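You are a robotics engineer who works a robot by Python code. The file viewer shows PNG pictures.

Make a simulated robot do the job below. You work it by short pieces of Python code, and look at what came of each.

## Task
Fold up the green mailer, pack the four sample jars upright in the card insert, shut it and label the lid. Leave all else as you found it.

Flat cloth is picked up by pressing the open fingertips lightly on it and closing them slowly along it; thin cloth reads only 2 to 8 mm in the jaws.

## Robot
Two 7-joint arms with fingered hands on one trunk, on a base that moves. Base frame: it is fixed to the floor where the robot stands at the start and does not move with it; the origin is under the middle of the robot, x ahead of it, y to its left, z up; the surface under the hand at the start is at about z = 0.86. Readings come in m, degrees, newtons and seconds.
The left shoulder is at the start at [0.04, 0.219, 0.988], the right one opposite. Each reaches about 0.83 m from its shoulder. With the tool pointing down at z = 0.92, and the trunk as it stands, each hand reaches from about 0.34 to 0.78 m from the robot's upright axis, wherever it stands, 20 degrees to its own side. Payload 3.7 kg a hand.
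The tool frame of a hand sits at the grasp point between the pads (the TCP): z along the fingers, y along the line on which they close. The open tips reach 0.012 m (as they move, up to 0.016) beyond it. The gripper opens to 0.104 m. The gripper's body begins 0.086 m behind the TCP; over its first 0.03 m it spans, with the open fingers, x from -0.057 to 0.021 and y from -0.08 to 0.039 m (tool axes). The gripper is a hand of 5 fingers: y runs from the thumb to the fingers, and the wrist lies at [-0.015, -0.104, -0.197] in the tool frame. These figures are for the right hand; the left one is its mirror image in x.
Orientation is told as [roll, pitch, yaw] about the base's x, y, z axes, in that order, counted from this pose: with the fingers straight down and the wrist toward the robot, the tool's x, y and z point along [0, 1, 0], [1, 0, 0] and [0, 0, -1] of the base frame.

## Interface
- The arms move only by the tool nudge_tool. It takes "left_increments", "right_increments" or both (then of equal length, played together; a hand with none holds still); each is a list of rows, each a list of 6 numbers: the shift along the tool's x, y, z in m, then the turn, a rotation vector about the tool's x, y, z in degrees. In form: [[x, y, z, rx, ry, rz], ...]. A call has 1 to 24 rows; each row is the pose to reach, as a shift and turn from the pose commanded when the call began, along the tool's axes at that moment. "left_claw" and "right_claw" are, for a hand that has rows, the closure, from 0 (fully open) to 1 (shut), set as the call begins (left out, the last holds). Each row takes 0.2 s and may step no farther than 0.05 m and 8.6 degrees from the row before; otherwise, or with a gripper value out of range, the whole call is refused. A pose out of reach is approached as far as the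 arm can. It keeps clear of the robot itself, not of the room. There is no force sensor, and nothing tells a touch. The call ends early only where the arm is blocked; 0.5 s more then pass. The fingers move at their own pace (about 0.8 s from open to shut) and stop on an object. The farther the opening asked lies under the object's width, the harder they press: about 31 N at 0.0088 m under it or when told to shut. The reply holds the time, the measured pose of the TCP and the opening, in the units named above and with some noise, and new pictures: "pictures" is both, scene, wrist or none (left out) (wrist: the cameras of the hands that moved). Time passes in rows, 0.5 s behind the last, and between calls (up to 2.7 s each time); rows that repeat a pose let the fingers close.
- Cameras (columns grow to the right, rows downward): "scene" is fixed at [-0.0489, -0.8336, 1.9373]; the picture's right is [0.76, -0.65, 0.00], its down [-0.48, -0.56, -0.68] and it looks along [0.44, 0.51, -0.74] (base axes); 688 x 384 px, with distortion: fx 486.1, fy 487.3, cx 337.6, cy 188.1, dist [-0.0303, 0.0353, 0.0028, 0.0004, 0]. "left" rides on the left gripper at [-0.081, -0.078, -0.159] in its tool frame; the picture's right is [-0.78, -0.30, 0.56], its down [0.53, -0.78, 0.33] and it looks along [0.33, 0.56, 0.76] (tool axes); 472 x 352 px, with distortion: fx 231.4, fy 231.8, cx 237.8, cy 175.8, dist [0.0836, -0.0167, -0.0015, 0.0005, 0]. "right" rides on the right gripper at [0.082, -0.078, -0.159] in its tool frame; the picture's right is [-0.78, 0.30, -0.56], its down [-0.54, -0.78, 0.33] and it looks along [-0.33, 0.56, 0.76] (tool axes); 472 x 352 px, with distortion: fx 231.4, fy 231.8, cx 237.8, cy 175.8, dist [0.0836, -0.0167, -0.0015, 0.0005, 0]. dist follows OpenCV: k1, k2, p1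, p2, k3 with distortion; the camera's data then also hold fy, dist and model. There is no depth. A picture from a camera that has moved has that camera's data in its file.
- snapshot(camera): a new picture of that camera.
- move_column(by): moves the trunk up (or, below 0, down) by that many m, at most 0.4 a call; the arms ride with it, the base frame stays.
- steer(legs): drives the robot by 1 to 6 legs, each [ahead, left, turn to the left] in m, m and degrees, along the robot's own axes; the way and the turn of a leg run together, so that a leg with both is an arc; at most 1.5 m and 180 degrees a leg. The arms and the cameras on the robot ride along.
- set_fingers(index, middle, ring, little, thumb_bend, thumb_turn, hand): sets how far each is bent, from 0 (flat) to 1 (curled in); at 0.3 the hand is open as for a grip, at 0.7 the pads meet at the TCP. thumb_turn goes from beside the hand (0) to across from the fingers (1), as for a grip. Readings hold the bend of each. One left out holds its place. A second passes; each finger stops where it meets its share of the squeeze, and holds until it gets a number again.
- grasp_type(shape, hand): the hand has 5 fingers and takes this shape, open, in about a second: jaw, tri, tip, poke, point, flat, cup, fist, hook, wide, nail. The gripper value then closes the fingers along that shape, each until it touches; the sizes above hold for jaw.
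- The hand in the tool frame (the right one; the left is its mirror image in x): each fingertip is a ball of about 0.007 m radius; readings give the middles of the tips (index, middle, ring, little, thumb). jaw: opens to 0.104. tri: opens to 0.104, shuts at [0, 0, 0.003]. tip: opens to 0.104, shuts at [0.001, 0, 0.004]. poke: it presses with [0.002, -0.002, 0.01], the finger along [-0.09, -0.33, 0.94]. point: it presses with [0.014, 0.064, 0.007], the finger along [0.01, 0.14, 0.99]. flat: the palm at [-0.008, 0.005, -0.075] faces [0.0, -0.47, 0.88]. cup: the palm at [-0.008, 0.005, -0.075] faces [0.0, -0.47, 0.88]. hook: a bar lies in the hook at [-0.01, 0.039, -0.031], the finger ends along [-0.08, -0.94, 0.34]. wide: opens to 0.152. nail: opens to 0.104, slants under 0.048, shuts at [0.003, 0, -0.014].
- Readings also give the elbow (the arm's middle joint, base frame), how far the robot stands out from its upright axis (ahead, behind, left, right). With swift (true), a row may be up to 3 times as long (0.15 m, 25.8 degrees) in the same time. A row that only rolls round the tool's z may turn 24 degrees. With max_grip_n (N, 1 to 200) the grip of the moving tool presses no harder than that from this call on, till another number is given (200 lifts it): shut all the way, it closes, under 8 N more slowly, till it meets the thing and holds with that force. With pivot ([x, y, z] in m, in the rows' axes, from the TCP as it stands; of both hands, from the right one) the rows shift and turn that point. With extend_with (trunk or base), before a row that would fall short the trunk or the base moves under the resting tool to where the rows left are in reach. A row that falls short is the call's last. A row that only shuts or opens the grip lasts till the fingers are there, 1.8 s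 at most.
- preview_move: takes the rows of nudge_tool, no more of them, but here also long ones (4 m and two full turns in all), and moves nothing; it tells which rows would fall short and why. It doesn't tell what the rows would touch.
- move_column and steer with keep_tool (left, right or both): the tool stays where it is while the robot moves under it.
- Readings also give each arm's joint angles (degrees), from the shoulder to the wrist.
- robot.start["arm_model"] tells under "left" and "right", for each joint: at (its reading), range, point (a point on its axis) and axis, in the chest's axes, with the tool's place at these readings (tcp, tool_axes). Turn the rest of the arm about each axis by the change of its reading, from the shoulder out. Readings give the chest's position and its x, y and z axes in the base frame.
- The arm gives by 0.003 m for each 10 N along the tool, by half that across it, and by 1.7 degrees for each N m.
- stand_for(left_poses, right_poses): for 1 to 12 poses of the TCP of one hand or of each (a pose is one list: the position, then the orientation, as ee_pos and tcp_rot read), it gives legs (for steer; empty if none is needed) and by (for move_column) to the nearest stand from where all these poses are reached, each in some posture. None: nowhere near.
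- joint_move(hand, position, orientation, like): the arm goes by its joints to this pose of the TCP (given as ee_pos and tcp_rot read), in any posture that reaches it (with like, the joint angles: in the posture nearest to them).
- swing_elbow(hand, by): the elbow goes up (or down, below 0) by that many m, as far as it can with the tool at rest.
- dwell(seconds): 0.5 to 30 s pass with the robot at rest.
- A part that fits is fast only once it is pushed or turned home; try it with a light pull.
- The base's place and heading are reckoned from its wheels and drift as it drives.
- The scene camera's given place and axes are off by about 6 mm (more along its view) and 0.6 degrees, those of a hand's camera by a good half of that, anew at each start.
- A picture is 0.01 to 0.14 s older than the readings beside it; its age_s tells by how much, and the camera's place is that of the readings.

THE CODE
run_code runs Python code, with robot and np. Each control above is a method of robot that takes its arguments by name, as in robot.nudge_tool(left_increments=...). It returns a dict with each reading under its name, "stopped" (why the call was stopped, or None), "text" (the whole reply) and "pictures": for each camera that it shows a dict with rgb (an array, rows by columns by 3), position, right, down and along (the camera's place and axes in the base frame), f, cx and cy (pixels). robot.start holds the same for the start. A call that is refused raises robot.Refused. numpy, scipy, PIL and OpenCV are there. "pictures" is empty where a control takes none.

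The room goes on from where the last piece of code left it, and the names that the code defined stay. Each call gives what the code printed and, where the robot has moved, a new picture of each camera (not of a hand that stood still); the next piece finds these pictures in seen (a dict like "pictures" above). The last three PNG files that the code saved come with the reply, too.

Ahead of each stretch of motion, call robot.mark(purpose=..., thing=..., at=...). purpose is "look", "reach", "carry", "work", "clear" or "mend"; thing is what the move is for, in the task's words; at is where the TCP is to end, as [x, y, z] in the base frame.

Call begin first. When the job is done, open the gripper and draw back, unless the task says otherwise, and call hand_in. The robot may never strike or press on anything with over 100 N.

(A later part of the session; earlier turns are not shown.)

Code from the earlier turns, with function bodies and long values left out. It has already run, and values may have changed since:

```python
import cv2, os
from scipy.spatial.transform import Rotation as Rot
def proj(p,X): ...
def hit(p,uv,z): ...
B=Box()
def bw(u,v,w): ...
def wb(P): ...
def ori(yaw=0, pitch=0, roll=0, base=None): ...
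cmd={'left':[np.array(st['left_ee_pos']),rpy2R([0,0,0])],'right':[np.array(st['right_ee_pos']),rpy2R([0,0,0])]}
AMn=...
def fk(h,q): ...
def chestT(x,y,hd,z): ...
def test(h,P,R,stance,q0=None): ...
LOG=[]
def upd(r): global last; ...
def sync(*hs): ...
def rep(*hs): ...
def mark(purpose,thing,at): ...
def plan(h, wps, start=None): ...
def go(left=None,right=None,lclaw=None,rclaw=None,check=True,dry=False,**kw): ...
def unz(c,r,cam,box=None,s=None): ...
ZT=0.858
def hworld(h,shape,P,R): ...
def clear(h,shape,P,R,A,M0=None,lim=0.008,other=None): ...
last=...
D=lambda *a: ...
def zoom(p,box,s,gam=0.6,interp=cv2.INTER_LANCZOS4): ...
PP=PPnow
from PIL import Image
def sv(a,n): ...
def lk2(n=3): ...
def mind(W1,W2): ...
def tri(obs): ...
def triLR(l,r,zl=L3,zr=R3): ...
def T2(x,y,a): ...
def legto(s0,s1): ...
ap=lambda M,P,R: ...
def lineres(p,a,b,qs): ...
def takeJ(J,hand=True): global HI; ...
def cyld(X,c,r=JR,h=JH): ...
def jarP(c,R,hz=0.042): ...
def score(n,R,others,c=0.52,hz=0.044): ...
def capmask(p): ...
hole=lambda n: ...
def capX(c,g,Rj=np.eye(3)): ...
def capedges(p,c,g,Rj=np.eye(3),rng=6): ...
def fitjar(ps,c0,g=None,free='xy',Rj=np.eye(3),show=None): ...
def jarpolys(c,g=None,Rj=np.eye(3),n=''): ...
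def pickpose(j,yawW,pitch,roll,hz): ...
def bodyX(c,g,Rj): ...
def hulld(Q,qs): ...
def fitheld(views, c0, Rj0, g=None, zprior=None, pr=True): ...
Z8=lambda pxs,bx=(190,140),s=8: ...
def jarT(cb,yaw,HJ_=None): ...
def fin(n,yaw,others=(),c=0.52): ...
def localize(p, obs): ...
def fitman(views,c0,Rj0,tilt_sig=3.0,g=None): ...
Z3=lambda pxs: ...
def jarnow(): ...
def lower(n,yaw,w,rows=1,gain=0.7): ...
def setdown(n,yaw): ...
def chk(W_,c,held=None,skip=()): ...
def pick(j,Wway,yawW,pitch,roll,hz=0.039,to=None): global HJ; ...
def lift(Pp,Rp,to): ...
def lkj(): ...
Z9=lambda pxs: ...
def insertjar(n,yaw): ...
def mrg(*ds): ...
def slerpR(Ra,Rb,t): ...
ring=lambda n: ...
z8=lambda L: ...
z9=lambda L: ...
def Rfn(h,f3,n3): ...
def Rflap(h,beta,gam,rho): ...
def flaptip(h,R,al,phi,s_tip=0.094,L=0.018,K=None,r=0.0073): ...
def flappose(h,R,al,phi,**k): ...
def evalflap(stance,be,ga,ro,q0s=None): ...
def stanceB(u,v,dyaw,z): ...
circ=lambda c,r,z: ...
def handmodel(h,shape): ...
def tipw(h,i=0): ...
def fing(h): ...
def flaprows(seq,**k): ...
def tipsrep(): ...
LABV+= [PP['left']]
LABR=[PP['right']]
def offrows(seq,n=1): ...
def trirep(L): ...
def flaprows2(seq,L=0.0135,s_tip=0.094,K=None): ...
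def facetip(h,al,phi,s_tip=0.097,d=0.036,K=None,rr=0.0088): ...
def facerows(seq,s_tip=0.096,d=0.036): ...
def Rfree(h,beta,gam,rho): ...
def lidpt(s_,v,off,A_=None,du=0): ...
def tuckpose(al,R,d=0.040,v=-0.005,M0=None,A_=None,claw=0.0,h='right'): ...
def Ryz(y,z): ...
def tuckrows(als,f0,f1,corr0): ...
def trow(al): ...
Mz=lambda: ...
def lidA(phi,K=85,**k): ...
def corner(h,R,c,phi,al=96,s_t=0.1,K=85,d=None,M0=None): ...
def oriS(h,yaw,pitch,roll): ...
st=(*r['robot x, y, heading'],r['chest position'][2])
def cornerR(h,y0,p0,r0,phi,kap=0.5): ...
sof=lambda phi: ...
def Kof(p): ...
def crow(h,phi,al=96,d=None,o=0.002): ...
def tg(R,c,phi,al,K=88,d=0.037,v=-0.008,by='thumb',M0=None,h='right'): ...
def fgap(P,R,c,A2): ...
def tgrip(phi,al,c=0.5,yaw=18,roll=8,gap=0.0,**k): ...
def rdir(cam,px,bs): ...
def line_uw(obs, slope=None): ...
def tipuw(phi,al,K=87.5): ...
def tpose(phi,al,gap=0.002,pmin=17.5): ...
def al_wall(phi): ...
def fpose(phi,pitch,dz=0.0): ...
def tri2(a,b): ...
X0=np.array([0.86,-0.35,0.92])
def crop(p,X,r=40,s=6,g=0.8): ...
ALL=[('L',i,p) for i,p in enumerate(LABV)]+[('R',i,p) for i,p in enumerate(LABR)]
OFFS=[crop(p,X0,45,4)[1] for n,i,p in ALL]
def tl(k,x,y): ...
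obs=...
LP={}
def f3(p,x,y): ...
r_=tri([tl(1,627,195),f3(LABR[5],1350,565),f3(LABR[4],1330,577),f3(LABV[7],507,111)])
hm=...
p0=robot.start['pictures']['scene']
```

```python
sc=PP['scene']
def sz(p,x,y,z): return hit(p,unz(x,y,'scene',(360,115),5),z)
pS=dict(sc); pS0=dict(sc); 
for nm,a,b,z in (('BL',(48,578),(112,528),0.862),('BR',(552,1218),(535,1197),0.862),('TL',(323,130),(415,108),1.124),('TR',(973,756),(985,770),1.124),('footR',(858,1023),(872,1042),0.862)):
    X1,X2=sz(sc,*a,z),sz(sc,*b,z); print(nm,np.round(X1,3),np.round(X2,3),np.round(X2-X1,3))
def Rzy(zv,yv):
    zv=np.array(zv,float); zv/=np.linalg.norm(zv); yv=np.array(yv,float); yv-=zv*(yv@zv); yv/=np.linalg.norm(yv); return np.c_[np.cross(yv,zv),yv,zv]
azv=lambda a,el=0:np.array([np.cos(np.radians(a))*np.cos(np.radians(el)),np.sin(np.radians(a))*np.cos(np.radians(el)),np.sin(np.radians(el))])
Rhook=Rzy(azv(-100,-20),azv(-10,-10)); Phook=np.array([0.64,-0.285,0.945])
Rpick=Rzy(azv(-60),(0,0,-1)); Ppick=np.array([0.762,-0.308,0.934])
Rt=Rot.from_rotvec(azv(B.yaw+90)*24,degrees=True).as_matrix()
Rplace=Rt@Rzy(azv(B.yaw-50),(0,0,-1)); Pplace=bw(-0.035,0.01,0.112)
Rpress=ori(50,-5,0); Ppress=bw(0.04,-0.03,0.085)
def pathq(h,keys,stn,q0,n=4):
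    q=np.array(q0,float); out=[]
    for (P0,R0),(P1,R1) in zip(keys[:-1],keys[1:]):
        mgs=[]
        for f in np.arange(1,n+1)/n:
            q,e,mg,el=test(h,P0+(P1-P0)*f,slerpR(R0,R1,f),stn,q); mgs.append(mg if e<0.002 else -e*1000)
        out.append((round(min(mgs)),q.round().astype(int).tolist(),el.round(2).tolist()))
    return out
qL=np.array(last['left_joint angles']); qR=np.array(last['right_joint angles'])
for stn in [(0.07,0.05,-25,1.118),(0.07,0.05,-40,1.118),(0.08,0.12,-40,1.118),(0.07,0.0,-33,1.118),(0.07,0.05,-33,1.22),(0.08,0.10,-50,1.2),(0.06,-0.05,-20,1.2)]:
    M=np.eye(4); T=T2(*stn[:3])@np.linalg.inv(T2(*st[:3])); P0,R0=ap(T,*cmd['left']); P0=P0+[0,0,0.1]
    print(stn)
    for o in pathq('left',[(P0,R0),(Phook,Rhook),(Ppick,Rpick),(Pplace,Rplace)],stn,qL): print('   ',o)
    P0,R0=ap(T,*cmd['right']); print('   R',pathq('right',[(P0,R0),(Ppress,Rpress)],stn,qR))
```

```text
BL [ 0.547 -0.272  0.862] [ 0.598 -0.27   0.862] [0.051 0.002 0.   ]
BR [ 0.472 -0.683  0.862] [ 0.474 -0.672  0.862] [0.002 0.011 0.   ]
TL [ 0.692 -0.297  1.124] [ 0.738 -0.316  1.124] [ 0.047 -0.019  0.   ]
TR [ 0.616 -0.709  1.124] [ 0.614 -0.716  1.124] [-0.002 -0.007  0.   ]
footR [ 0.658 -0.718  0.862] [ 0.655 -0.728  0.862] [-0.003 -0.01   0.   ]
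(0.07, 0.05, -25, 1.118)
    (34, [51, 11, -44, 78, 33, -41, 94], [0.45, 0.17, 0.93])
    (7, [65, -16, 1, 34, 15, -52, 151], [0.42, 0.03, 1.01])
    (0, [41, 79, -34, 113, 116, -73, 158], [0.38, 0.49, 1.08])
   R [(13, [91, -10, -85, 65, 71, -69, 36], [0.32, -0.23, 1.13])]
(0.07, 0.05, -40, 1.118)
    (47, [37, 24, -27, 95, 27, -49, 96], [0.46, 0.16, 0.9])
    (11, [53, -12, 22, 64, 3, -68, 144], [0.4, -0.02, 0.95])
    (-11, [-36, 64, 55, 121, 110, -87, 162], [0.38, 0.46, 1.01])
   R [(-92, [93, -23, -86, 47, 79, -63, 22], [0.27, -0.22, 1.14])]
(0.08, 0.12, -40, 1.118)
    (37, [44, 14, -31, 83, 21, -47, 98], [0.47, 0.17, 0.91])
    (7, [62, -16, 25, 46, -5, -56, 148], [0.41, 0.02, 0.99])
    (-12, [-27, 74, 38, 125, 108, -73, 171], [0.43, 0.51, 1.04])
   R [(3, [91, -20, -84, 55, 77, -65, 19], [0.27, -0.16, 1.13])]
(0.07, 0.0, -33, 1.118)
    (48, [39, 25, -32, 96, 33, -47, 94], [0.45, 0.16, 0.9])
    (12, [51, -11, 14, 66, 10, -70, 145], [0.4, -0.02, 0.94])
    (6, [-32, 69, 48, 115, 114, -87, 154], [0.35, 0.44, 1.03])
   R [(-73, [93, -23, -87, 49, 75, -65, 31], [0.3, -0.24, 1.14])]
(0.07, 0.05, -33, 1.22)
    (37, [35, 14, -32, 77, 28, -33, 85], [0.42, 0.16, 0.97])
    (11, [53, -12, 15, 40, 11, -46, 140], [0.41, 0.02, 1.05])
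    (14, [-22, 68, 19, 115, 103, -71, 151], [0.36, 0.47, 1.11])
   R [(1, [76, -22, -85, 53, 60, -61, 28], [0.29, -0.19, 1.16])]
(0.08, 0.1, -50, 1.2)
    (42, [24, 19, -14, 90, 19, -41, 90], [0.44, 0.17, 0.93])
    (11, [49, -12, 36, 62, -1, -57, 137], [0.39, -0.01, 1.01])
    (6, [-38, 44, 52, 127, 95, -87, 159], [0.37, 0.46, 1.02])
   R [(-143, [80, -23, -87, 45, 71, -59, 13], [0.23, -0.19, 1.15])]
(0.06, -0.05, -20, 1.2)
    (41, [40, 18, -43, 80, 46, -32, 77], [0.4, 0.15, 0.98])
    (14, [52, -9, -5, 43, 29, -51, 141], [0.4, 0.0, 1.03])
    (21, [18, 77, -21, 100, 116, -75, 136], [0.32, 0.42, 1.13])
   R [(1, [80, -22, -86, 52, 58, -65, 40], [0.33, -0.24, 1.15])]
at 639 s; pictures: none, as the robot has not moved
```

```python
print(last['trunk travel left (down, up)'], last['chest position'], last['stands out'])
def armpts(h,q,stn):
    c,Rc=chestT(*stn); p,R_,pts,axs=fk(h,q); W=pts@Rc.T+c
    return np.vstack([np.linspace(W[1],W[3],6),np.linspace(W[3],W[5],7)])
def boxd(X):
    b=np.array([wb(x) for x in X]); d=np.maximum(np.abs(b-[0,0,0.035])-[0.078,0.11,0.037],0); return np.linalg.norm(d,axis=1).min()
def tabd(X):
    dx=(0.398+0.172*X[:,1]-X[:,0])*0.9855; dz=X[:,2]-ZT; return np.where(dx<0,dz,np.where(dz<0,dx,np.hypot(dx,dz))).min()
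def pathq2(h,keys,stn,q0,n=3):
    q=np.array(q0,float); mgs=[];cl=[];qs=[]
    for (P0,R0),(P1,R1) in zip(keys[:-1],keys[1:]):
        m_=[];c_=[]
        for f in np.arange(1,n+1)/n:
            q,e,mg,el=test(h,P0+(P1-P0)*f,slerpR(R0,R1,f),stn,q); m_.append(mg if e<0.002 else -e*1000)
            X=armpts(h,q,stn); c_.append(min(boxd(X),tabd(X))-0.05)
        mgs.append(round(min(m_))); cl.append(round(1000*min(c_))); qs.append(q.round().astype(int).tolist())
    return mgs,cl,qs
Rhook=Rzy(azv(-95,-35),azv(-5,0)); Phook=np.array([0.638,-0.283,0.94])
res=[]
for y in (-0.1,-0.05,0.0,0.05):
  for hd_ in (-25,-15,-5):
    for z in (1.2,1.28):
        stn=(0.398+0.172*y-0.325,y,hd_,z)
        T=T2(*stn[:3])@np.linalg.inv(T2(*st[:3])); P0,R0=ap(T,*cmd['left']); P0=P0+[0,0,0.06+z-st[3]]
        a=pathq2('left',[(P0,R0),(Phook,Rhook),(Ppick,Rpick),(Pplace,Rplace)],stn,qL)
        P0,R0=ap(T,*cmd['right']); P0=P0+[0,0,0.06+z-st[3]]
        b=[pathq2('right',[(P0,R0),(Ppress,ori(yw,-3,0))],stn,qR)[0][0] for yw in (20,50,80)]
        print(np.round(stn,3),a[0],a[1],b,a[2][1:])
```

```text
[-0.356, 0.116] [0.1203, 0.3798, 1.116] [0.676, 0.371, 0.42, 0.396]
[  0.056  -0.1   -25.      1.2  ] [49, 18, 24] [22, -1, 5] [-233, -164, -174] [[43, -5, 7, 62, 25, -63, 137], [-25, 72, 27, 98, 114, -85, 130]]
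[  0.056  -0.1   -25.      1.28 ] [48, 21, 32] [53, 44, 51] [-257, -205, -219] [[42, -2, 4, 48, 34, -50, 130], [-19, 68, 12, 92, 110, -79, 122]]
[  0.056  -0.1   -15.      1.2  ] [43, 16, 26] [32, 17, 23] [-114, -12, 1] [[53, -7, -12, 44, 37, -53, 139], [31, 72, -31, 91, 115, -83, 130]]
[  0.056  -0.1   -15.      1.28 ] [39, 16, 34] [61, 61, 71] [-141, -40, -25] [[58, -7, -24, 19, 62, -36, 122], [22, 65, -27, 86, 108, -81, 123]]
[ 0.056 -0.1   -5.     1.2  ] [32, -16, 25] [45, 43, 66] [5, 14, 17] [[68, -15, -49, 15, 79, -38, 129], [58, 59, -57, 83, 114, -85, 129]]
[ 0.056 -0.1   -5.     1.28 ] [29, -54, 34] [72, 65, 89] [3, 12, 15] [[59, -15, -55, 16, 86, -31, 123], [48, 55, -53, 77, 108, -81, 121]]
[  0.064  -0.05  -25.      1.2  ] [45, 14, 19] [17, 0, 7] [-129, -48, -43] [[47, -9, 4, 55, 22, -58, 140], [-20, 75, 18, 105, 114, -77, 136]]
[  0.064  -0.05  -25.      1.28 ] [41, 17, 27] [51, 46, 53] [-150, -70, -75] [[46, -6, 0, 39, 32, -43, 132], [-13, 67, 5, 99, 106, -74, 130]]
[  0.064  -0.05  -15.      1.2  ] [36, 12, 21] [32, 22, 25] [2, 10, 12] [[58, -11, -18, 33, 40, -45, 142], [34, 69, -33, 98, 111, -80, 138]]
[  0.064  -0.05  -15.      1.28 ] [32, -20, 26] [62, 62, 81] [0, 9, 10] [[60, -10, -50, 16, 80, -28, 129], [24, 62, -31, 92, 105, -76, 131]]
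[ 0.064 -0.05  -5.     1.2  ] [26, -34, -839] [49, 52, 404] [16, 24, 27] [[71, -23, -53, 2, 87, -33, 124], [170, -23, -47, 2, 89, -98, -172]]
[ 0.064 -0.05  -5.     1.28 ] [22, -53, 31] [72, 65, 89] [15, 22, 25] [[61, -19, -57, 14, 90, -27, 121], [48, 52, -55, 83, 106, -77, 129]]
[  0.073   0.    -25.      1.2  ] [38, 11, 16] [18, 8, 12] [-9, 6, 7] [[51, -12, 2, 45, 20, -51, 143], [-4, 79, -2, 110, 114, -69, 143]]
[  0.073   0.    -25.      1.28 ] [34, 14, 22] [53, 53, 58] [-26, 5, 5] [[55, -9, -5, 22, 36, -33, 132], [-4, 63, -2, 104, 100, -74, 139]]
[  0.073   0.    -15.      1.2  ] [29, -6, 18] [37, 33, 33] [12, 20, 22] [[69, -16, -39, 12, 62, -33, 140], [37, 64, -36, 103, 106, -78, 147]]
[  0.073   0.    -15.      1.28 ] [25, -98, 25] [66, 65, 79] [11, 19, 20] [[63, -18, -49, 11, 83, -24, 125], [24, 56, -29, 97, 97, -77, 139]]
[ 0.073  0.    -5.     1.2  ] [18, -95, 17] [57, 41, 75] [25, 33, 36] [[67, -18, -68, 16, 84, -30, 144], [58, 52, -59, 94, 108, -77, 144]]
[ 0.073  0.    -5.     1.28 ] [14, -89, 25] [73, 65, 89] [24, 32, 34] [[62, -20, -58, 12, 94, -24, 117], [47, 48, -56, 88, 102, -74, 137]]
[  0.082   0.05  -25.      1.2  ] [31, 8, 15] [25, 20, 20] [9, 16, 16] [[60, -15, -1, 27, 20, -40, 146], [13, 71, -14, 114, 104, -71, 154]]
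[  0.082   0.05  -25.      1.28 ] [28, -25, -215] [60, 60, 89] [8, 14, 14] [[64, -14, -51, 4, 83, -22, 132], [2, 63, -13, 110, 96, -68, -172]]
[  0.082   0.05  -15.      1.2  ] [22, -44, -875] [48, 50, 382] [22, 29, 30] [[71, -23, -60, 3, 83, -28, 140], [170, -23, -54, 2, 84, -98, -172]]
[  0.082   0.05  -15.      1.28 ] [18, -67, -215] [70, 65, 88] [21, 28, 29] [[63, -23, -61, 2, 95, -22, 124], [26, 52, -33, 102, 92, -74, -172]]
[ 0.082  0.05  -5.     1.2  ] [9, -118, -841] [65, 35, 406] [31, 40, 42] [[70, -23, -63, 2, 95, -28, 127], [170, -23, -62, 2, 91, -93, -172]]
[ 0.082  0.05  -5.     1.28 ] [2, -153, 17] [73, 39, 89] [33, 41, 43] [[65, -21, -57, 10, 95, -21, 116], [47, 43, -55, 91, 96, -73, 144]]
at 639 s; pictures: none, as the robot has not moved
```

```python
S1=(0.056,-0.1,-25,1.228)
Tb=T2(*st[:3])@np.linalg.inv(T2(*S1[:3]))
Ppre,Rpre=ap(Tb,np.array([0.655,-0.12,1.14]),Rhook); Ppre=Ppre-[0,0,S1[3]-st[3]]
print(Ppre.round(3),wb(Ppre).round(3))
PL,RL=cmd['left']; PR,RR=cmd['right']
wl=[(PL+D(0.005,0.001,0.008),RL,1),(PL+D(0.008,0.008,0.035),RL,1),(PL+D(0.004,0.03,0.068),slerpR(RL,Rpre,0.07),1),(Ppre,Rpre)]
Trob=T2(*st[:3]); Pr=(Trob@np.array([0.37,-0.13,0,1]))[:3]; Pr[2]=1.02
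wr=[(PR+D(0,0,0.005),RR,1),(PR+D(-0.002,-0.001,0.02),RR,1),(PR+D(-0.012,-0.01,0.042),RR,1),(Pr,ori(20,5,0))]
LL=plan('left',wl); LR=plan('right',wr); print(len(LL),len(LR))
wr[-1]=(Pr,ori(20,5,0),len(LL)-3); LR=plan('right',wr)
A=lidA(0,87.5,tuck=86,fL=88,fR=88)
q=qL.copy(); q2=qR.copy()
for (P,R),(P2,R2) in zip(LL,LR):
    q,e,mg,el=test('left',P,R,st,q); q2,e2,mg2,el2=test('right',P2,R2,st,q2)
    X=armpts('left',q,st)
    print(wb(P).round(3),clear('left',('tri',0.1),P,R,A,M0=Mz(),lim=0.01)[:2],round(mg),round(mg2),el.round(2),round(tabd(X),3),round(mind(hworld('left',('tri',0.3),P,R),hworld('right',0.5,P2,R2)),3))
print(q.round(),q2.round())
go(left=wl,right=wr,dry=True);
```

```text
[0.708 0.279 1.03 ] [-0.009  0.24   0.169]
16 9
[0.07  0.09  0.068] [(8, 'index9', 'K'), (8, 'index9', 'lid')] 48 40 [0.57 0.48 1.06] 0.203 0.053
[0.073 0.097 0.095] [] 47 41 [0.58 0.48 1.08] 0.221 0.057
[0.069 0.119 0.128] [] 46 40 [0.58 0.5  1.09] 0.233 0.081
[0.063 0.128 0.131] [] 48 41 [0.58 0.52 1.09] 0.228 0.101
[0.057 0.138 0.134] [] 49 39 [0.58 0.54 1.08] 0.222 0.122
[0.051 0.147 0.137] [] 51 35 [0.58 0.56 1.07] 0.215 0.143
[0.045 0.156 0.14 ] [] 53 32 [0.58 0.58 1.07] 0.208 0.165
[0.039 0.166 0.144] [] 54 28 [0.58 0.59 1.06] 0.202 0.188
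[0.033 0.175 0.147] [] 55 25 [0.57 0.61 1.05] 0.196 0.211
[0.027 0.184 0.15 ] [] 52 21 [0.57 0.63 1.05] 0.192 0.235
[0.021 0.193 0.153] [] 49 18 [0.56 0.65 1.05] 0.188 0.257
[0.015 0.203 0.156] [] 46 15 [0.55 0.66 1.04] 0.185 0.271
[0.009 0.212 0.159] [] 43 12 [0.54 0.68 1.04] 0.184 0.285
[0.003 0.221 0.162] [] 40 9 [0.54 0.69 1.04] 0.184 0.299
[-0.003  0.231  0.165] [] 37 6 [0.53 0.71 1.04] 0.185 0.314
[-0.009  0.24   0.169] [] 34 3 [0.52 0.72 1.04] 0.187 0.33
[ 51.  67. -40. 110.  71. -46.  78.] [105.  57. -83. 141.  72. -79.  68.]
16 rows every row is in reach
left fingertips at the last pose, as now bent (base frame): [[0.758, 0.259, 1.034], [0.76, 0.269, 1.02], [0.713, 0.339, 1.04], [0.714, 0.351, 1.035], [0.652, 0.289, 1.027]]
right fingertips at the last pose, as now bent (base frame): [[0.392, 0.068, 1.019], [0.387, 0.051, 1.02], [0.384, 0.035, 1.023], [0.382, 0.02, 1.035], [0.326, 0.077, 1.014]]
at 639 s; pictures: scene
```

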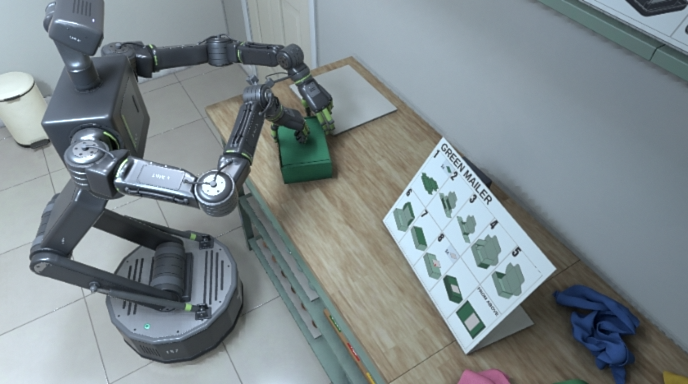

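```python
Pr=(Trob@np.array([0.45,-0.13,0,1]))[:3]; Pr[2]=1.01
wr[-1]=(Pr,ori(20,5,0),len(LL)-3)
mark('clear','lid of the mailer',Pr)
go(left=wl,right=wr)
lk2(3)
```

```text
left tcp [0.7056 0.2803 1.0297] box [-0.0111  0.2397  0.1686] err mm [-2.5 -0.2  0. ] deg [ 0.1 -0.2 -0.2] gap 0.0935 bend [0.34, 0.34, 0.95, 0.96, 0.34, 0.98] q [ 51  68 -40 111  70 -45  79]
right tcp [0.4265 0.0259 1.009 ] box [-0.1081 -0.1253  0.1479] err mm [ 1.4 -0.  -1. ] deg [-0.1  0.3 -0.2] gap 0.0518 bend [0.5, 0.5, 0.5, 0.5, 0.5, 1.0] q [ 85  50 -66 126  65 -83  53]
at 643 s; pictures: scene, right, left, a.png, b.png, c.png
```

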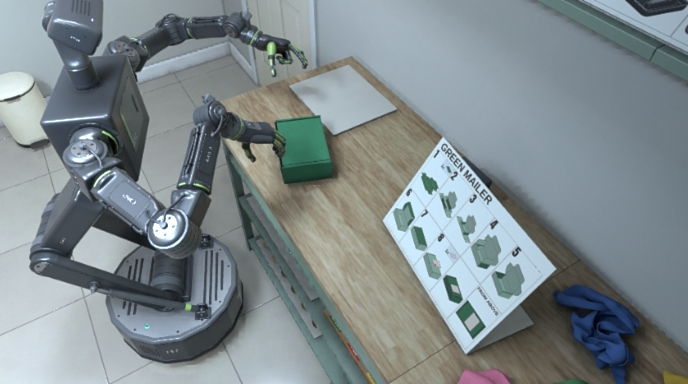

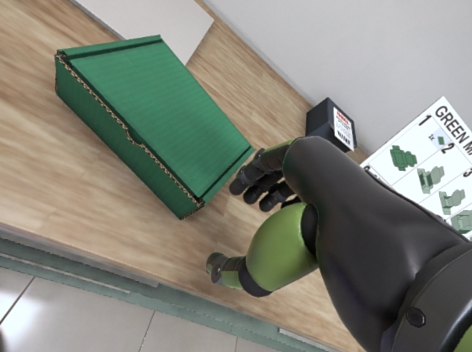

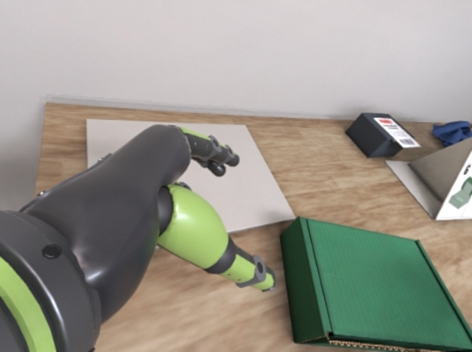

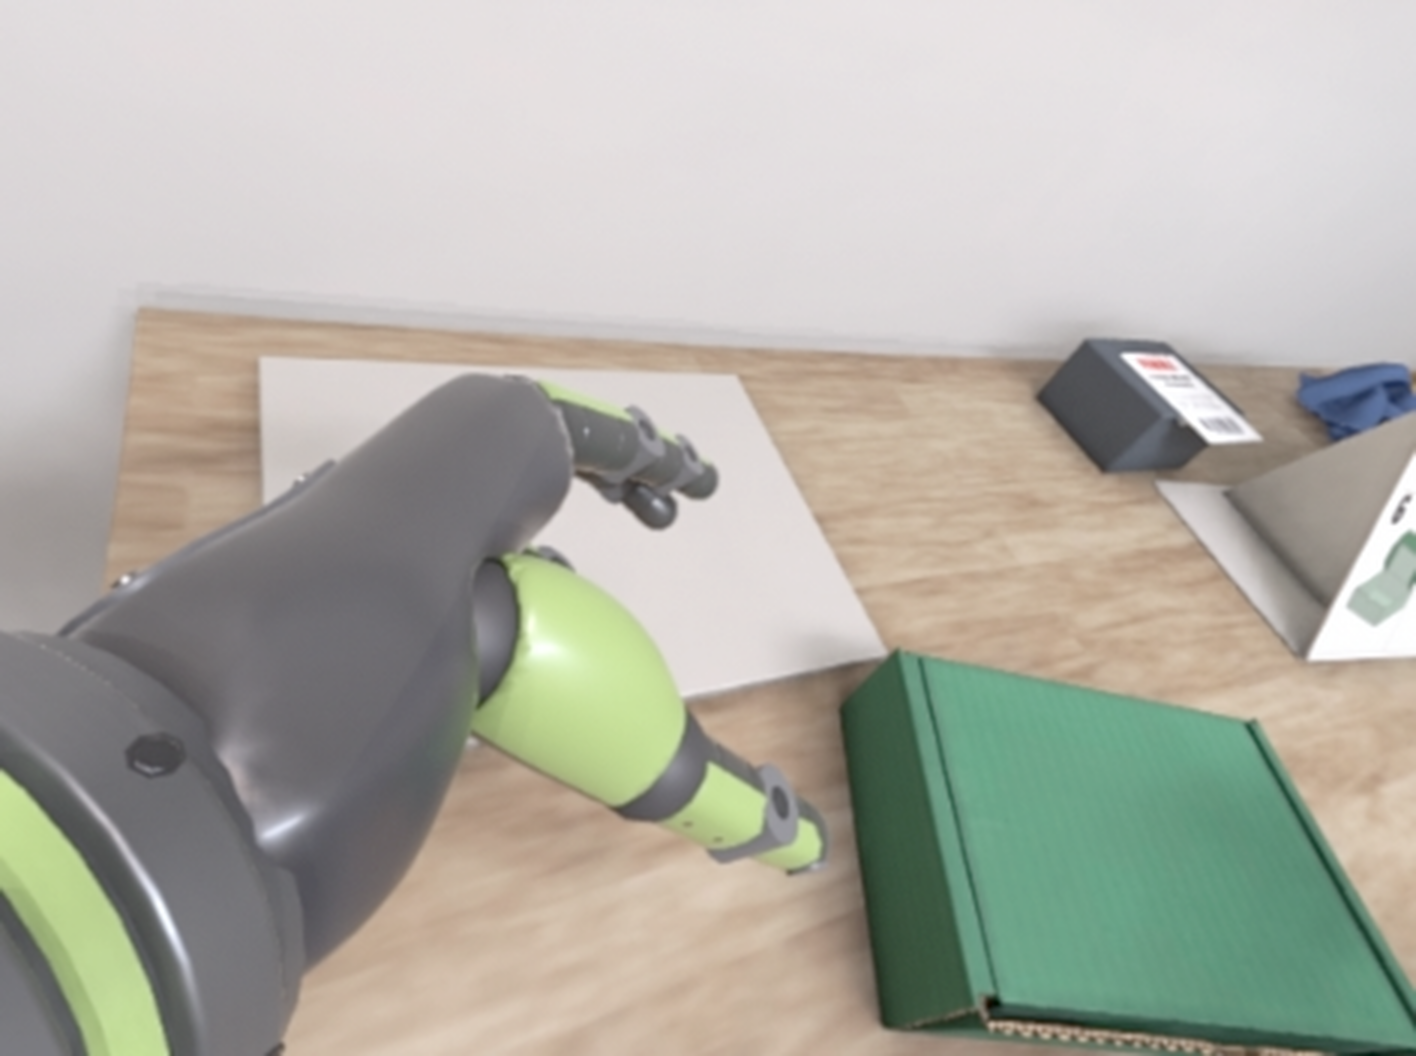

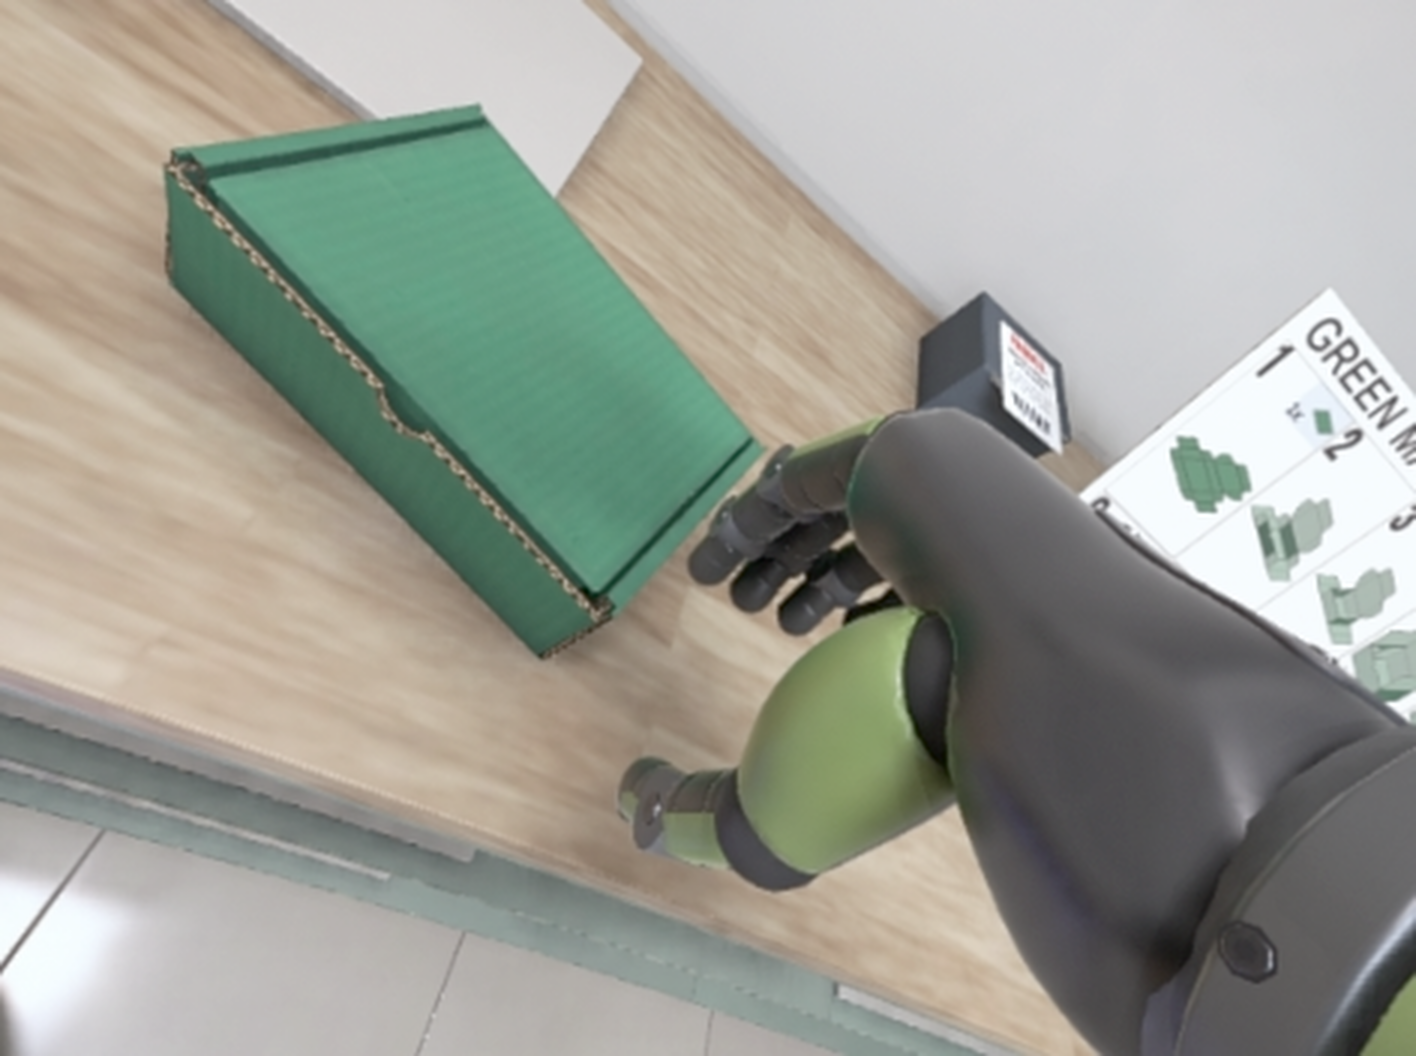

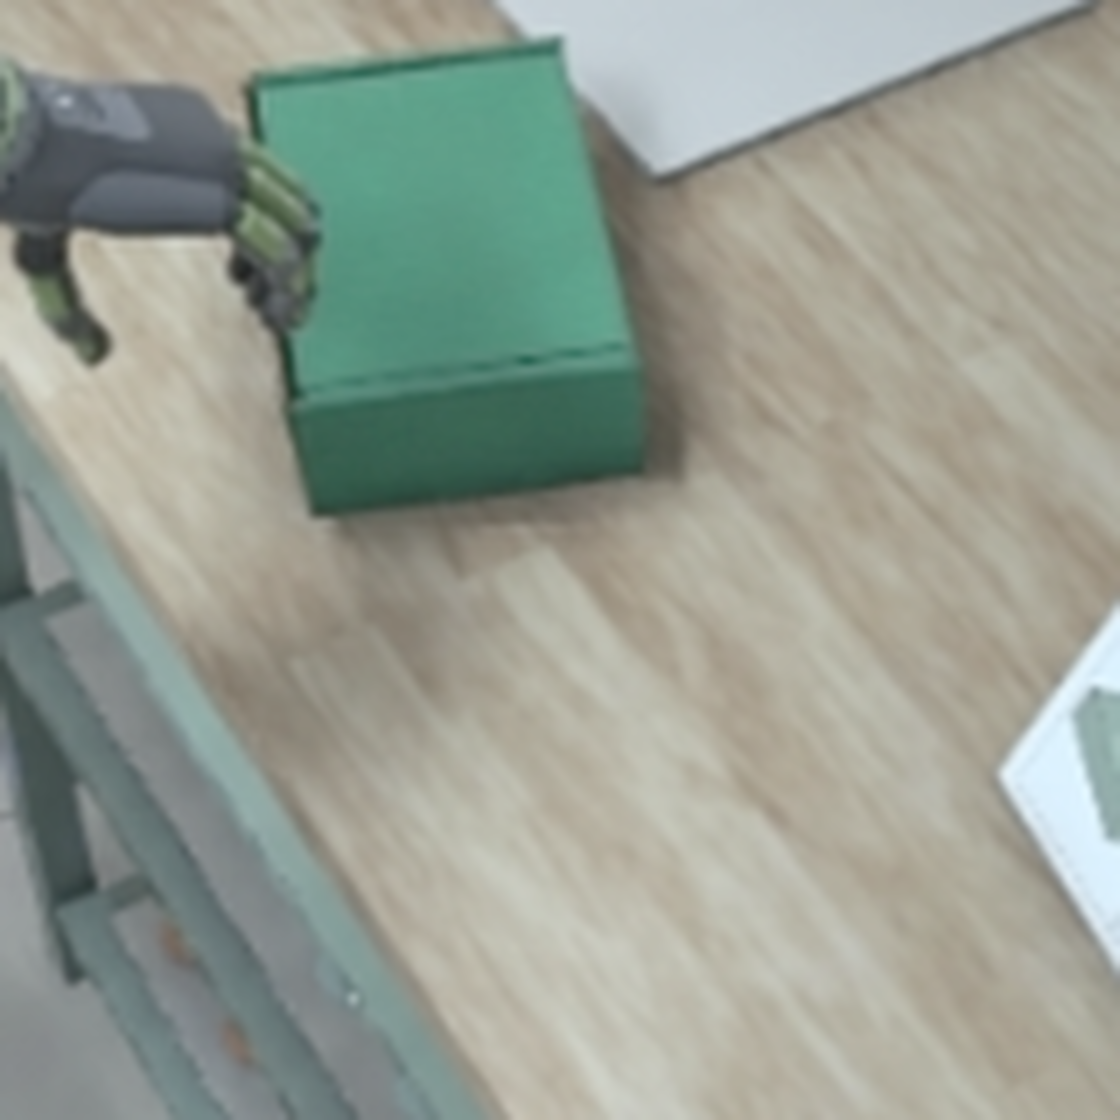

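```python
LABR.append(PP['right']); LABV.append(PP['left']); SHUT=dict(PP)
mark('reach','label (stand within reach of the dispenser)',[0.655,-0.12,1.14])
upd(robot.move_column(by=0.11)); print(last['stopped'],last['chest position'])
x_,y_,h_=last['robot x, y, heading']; leg=legto((x_,y_,h_),S1); print(leg)
upd(robot.steer(legs=[leg])); print(last['stopped'],last['robot x, y, heading'],last['chest position'])
sync('left','right'); st=(*last['robot x, y, heading'],last['chest position'][2]); print(st); rep('left','right')
lk2(3)
```

```text
None [0.1202, 0.3796, 1.2288]
[0.1780152057103885, -0.4494480478296992, 7.700000000000003]
None [0.0594, -0.0853, -25.1] [0.0628, -0.082, 1.2284]
(0.0594, -0.0853, -25.1, 1.2284)
left tcp [ 0.6587 -0.1019  1.14  ] box [ 0.1564 -0.1071  0.2789] err mm [0. 0. 0.] deg [0. 0. 0.] gap 0.0935 bend [0.34, 0.34, 0.95, 0.96, 0.34, 0.98] q [ 51  68 -41 112  70 -44  79]
right tcp [ 0.4151 -0.3912  1.1213] box [ 0.1081 -0.4822  0.2602] err mm [0. 0. 0.] deg [0. 0. 0.] gap 0.0518 bend [0.5, 0.5, 0.5, 0.5, 0.5, 1.0] q [ 85  50 -67 126  64 -83  54]
at 648 s; pictures: scene, right, left, a.png, b.png, c.png
```

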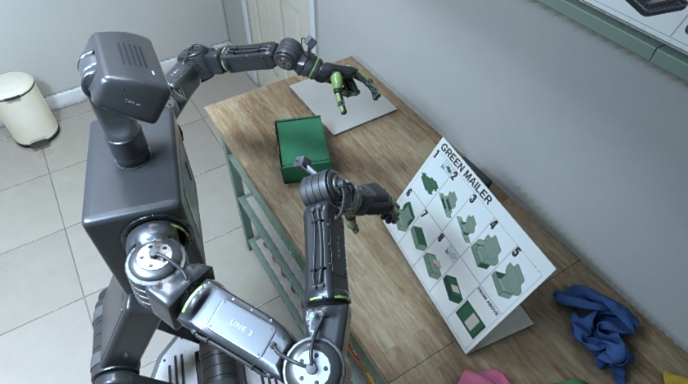

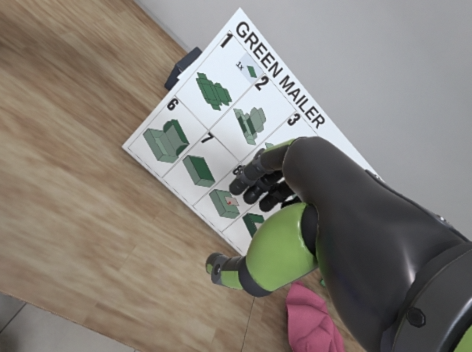

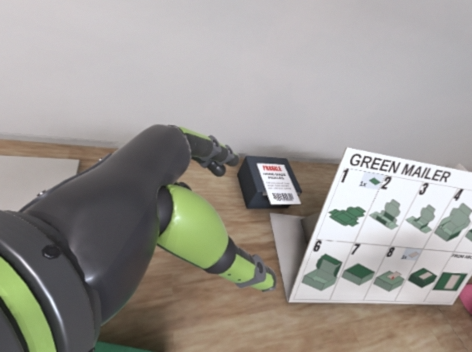

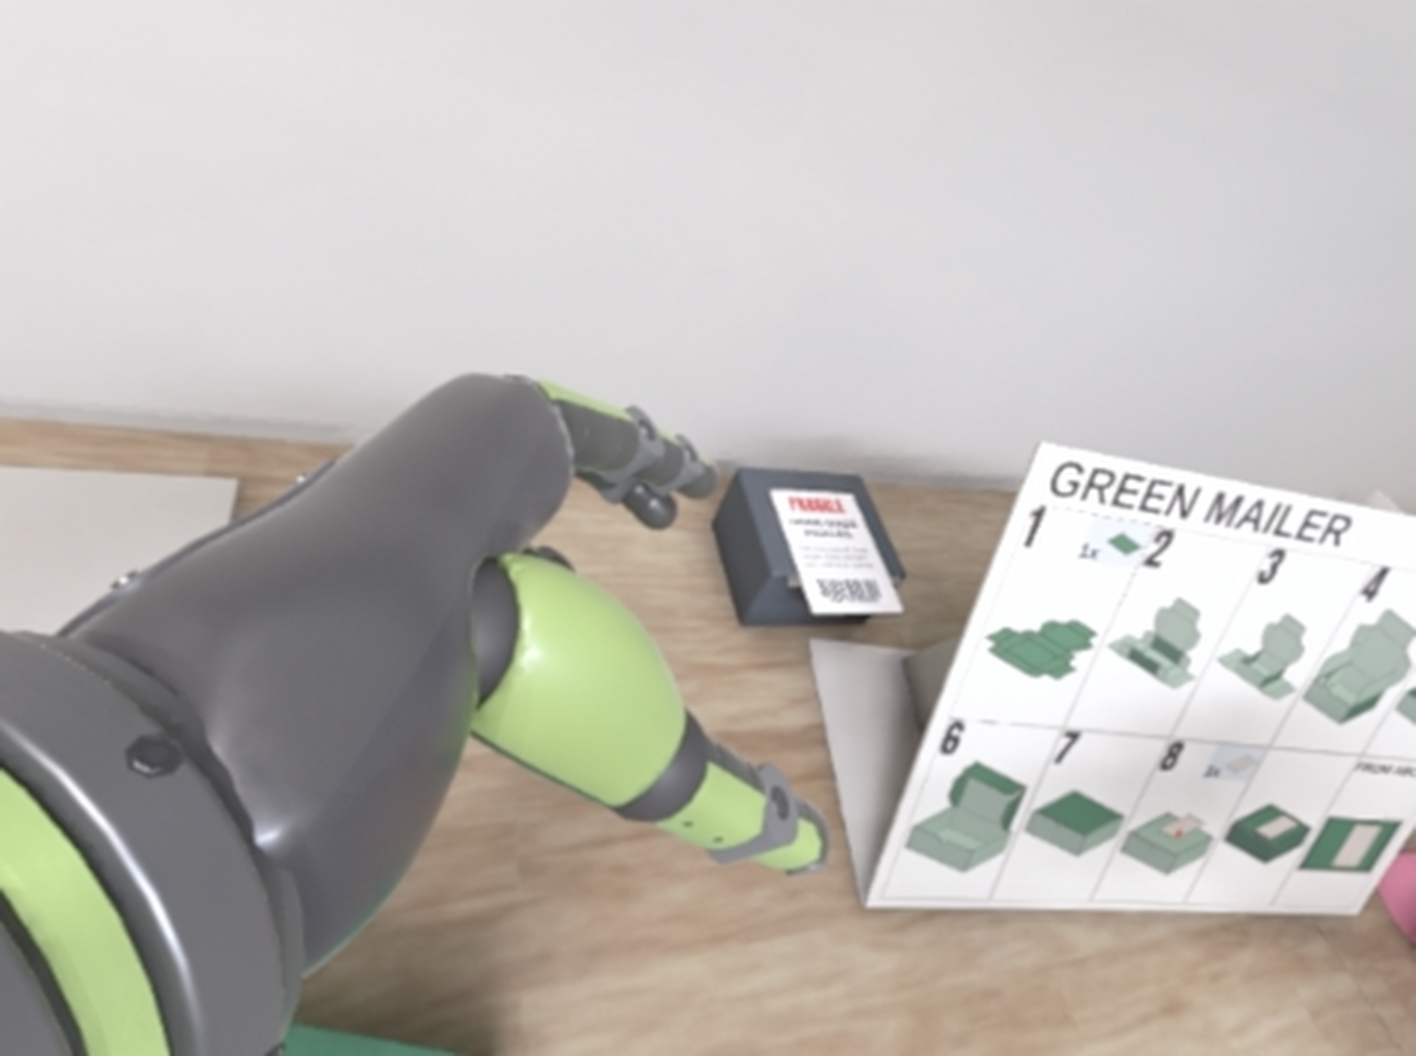

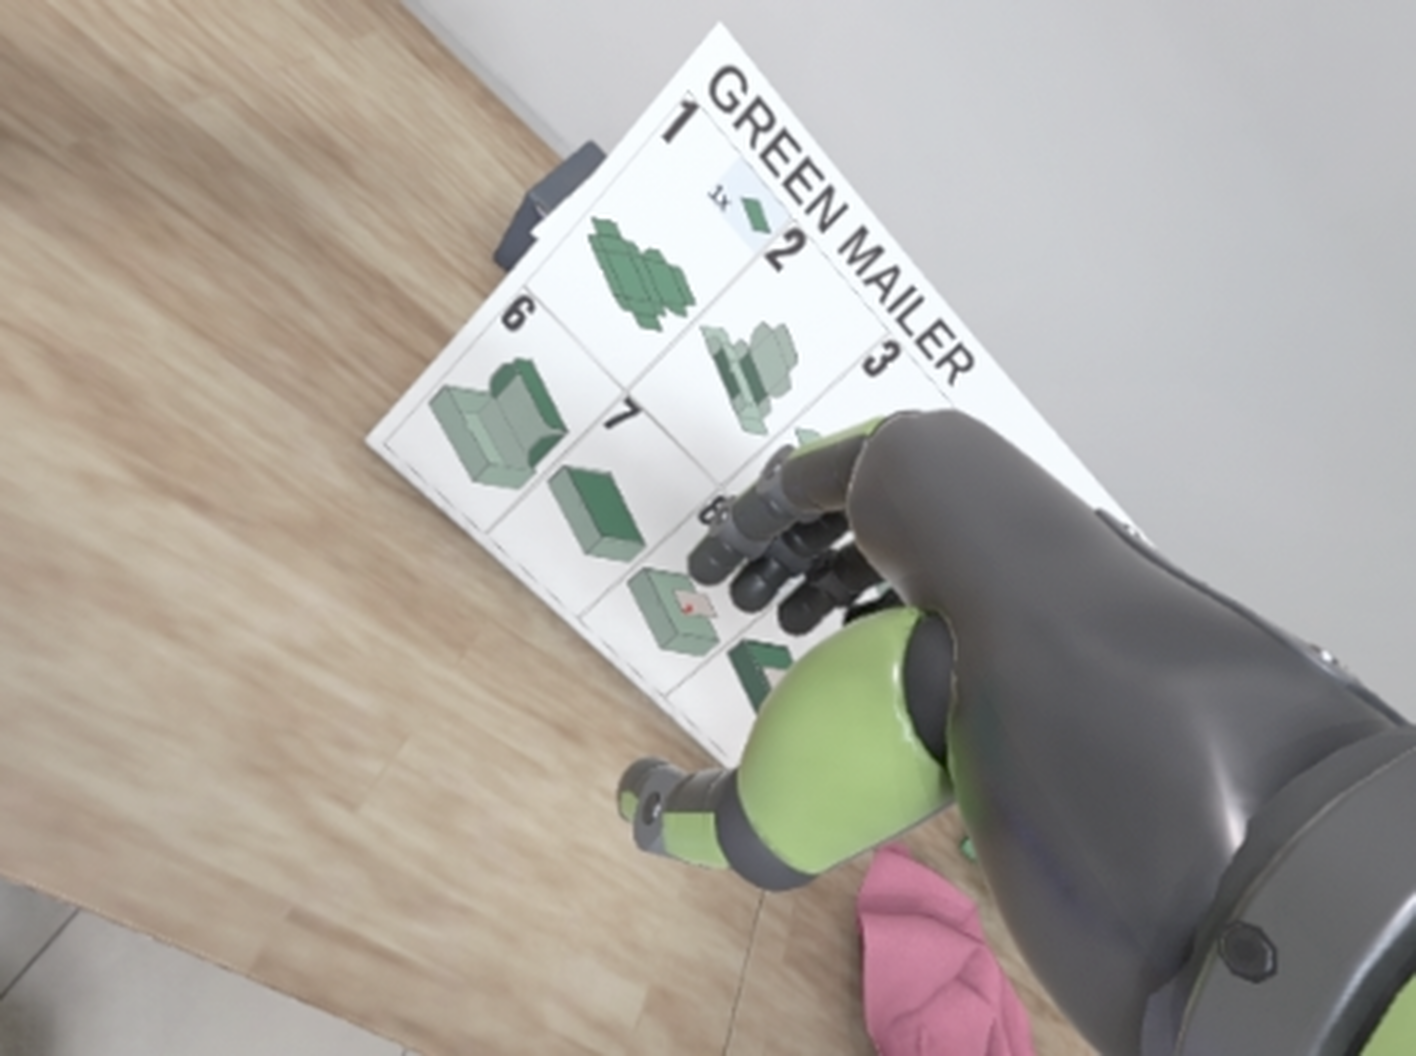

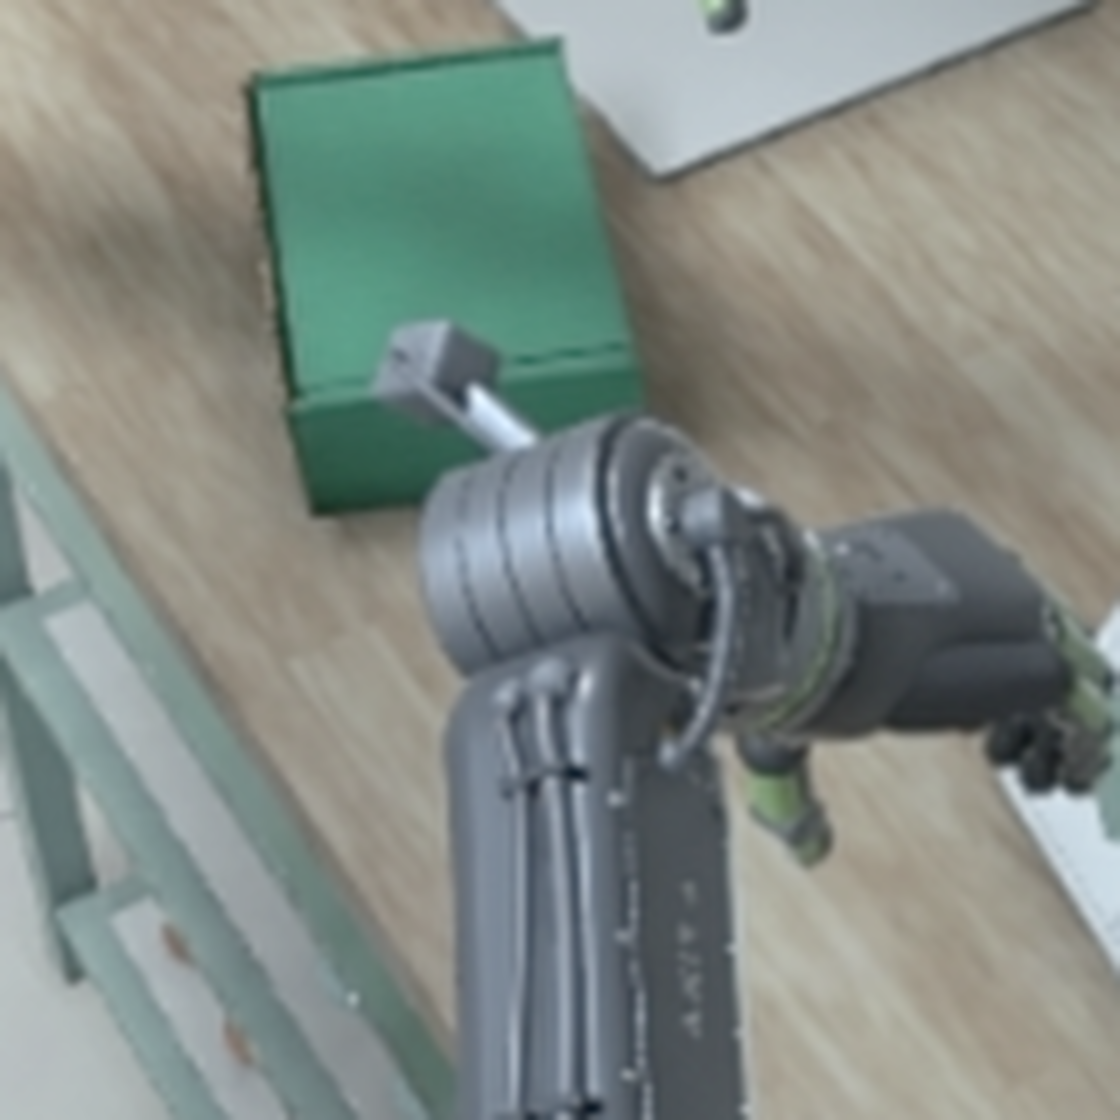

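```python
V1=dict(PP)
def tLR(a,b):
    r_=triLR(a,b); return r_[0],r_[1]
bBL,e1=tLR((866,907),(366,440)); bTL,e2=tLR((1041,442),(720,22)); lbl,e3=tLR((812,613),(530,235))
print(bBL.round(4),e1,bTL.round(4),e2,lbl.round(4),e3)
hL=lambda x,y,z:hit(PP['left'],unz(x,y,'left'),z)
bBR=hL(1358,915,bBL[2]); print('BR',bBR.round(3),'strut',hL(903,660,0.865).round(3),'plate',hL(809,640,0.865).round(3))
for n,px in (('hl',(770,489)),('hr',(853,491)),('br',(903,612)),('bl',(812,613)),('tnl',(775,571)),('tfl',(738,469)),('tfr',(862,475)),('tnr',(905,575))): print(n,hL(*px,0.934).round(4))
ex=(bBR-bBL); ex/=np.linalg.norm(ex); ey=bTL-bBL; ey-=ex*(ey@ex); ey/=np.linalg.norm(ey); print(np.linalg.norm(bBR-bBL),np.linalg.norm(bTL-bBL),ex,ey)
gx,gy=np.meshgrid(np.linspace(0.16,0.42,1040),np.linspace(0.14,0.0,560))
X=bBL+gx[...,None]*ex+gy[...,None]*ey
px=proj(PP['left'],X.reshape(-1,3)).reshape(560,1040,2).astype(np.float32)
im=cv2.remap(PP['left']['rgb'],px[...,0],px[...,1],cv2.INTER_CUBIC)
c0=hit(sc,unz(48,578,'scene',(360,115),5),0.862); c1=hit(sc,unz(552,1218,'scene',(360,115),5),0.862); c3=hit(sc,unz(323,130,'scene',(360,115),5),1.124)
src=np.float32([unz(*q,'scene',(360,115),5) for q in ((48,578),(552,1218),(973,756),(323,130))]); dst=np.float32([(0,0),(0.42,0),(0.42,0.297),(0,0.297)])
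H=cv2.getPerspectiveTransform(dst,src); pp=cv2.perspectiveTransform(np.float32(np.dstack([gx,gy])),H)
im2=cv2.remap(p0['rgb'],pp[...,0],pp[...,1],cv2.INTER_CUBIC)
Image.fromarray(np.vstack([im,im2])).save('a.png')
sv(zoom(PP['left'],(230,145,320,225),14,0.8),'b.png')
```

```text
[ 0.5896 -0.277   0.8659] [0.3, 0.3] [ 0.7332 -0.3239  1.1231] [0.5, 0.5] [ 0.7596 -0.2971  0.9307] [0.6, 0.6]
BR [ 0.458 -0.676  0.866] strut [ 0.735 -0.411  0.865] plate [ 0.77  -0.334  0.865]
hl [ 0.8731 -0.317   0.934 ]
hr [ 0.8627 -0.396   0.934 ]
br [ 0.7451 -0.3711  0.934 ]
bl [ 0.7585 -0.2952  0.934 ]
tnl [ 0.797  -0.2834  0.934 ]
tfl [ 0.8967 -0.2978  0.934 ]
tfr [ 0.8792 -0.4162  0.934 ]
tnr [ 0.7751 -0.3941  0.934 ]
0.41978975382225947 0.29826930688487013 [-0.31326589 -0.94966546  0.        ] [ 0.48089459 -0.15863257  0.86230859]
at 648 s; pictures: a.png, b.png
```

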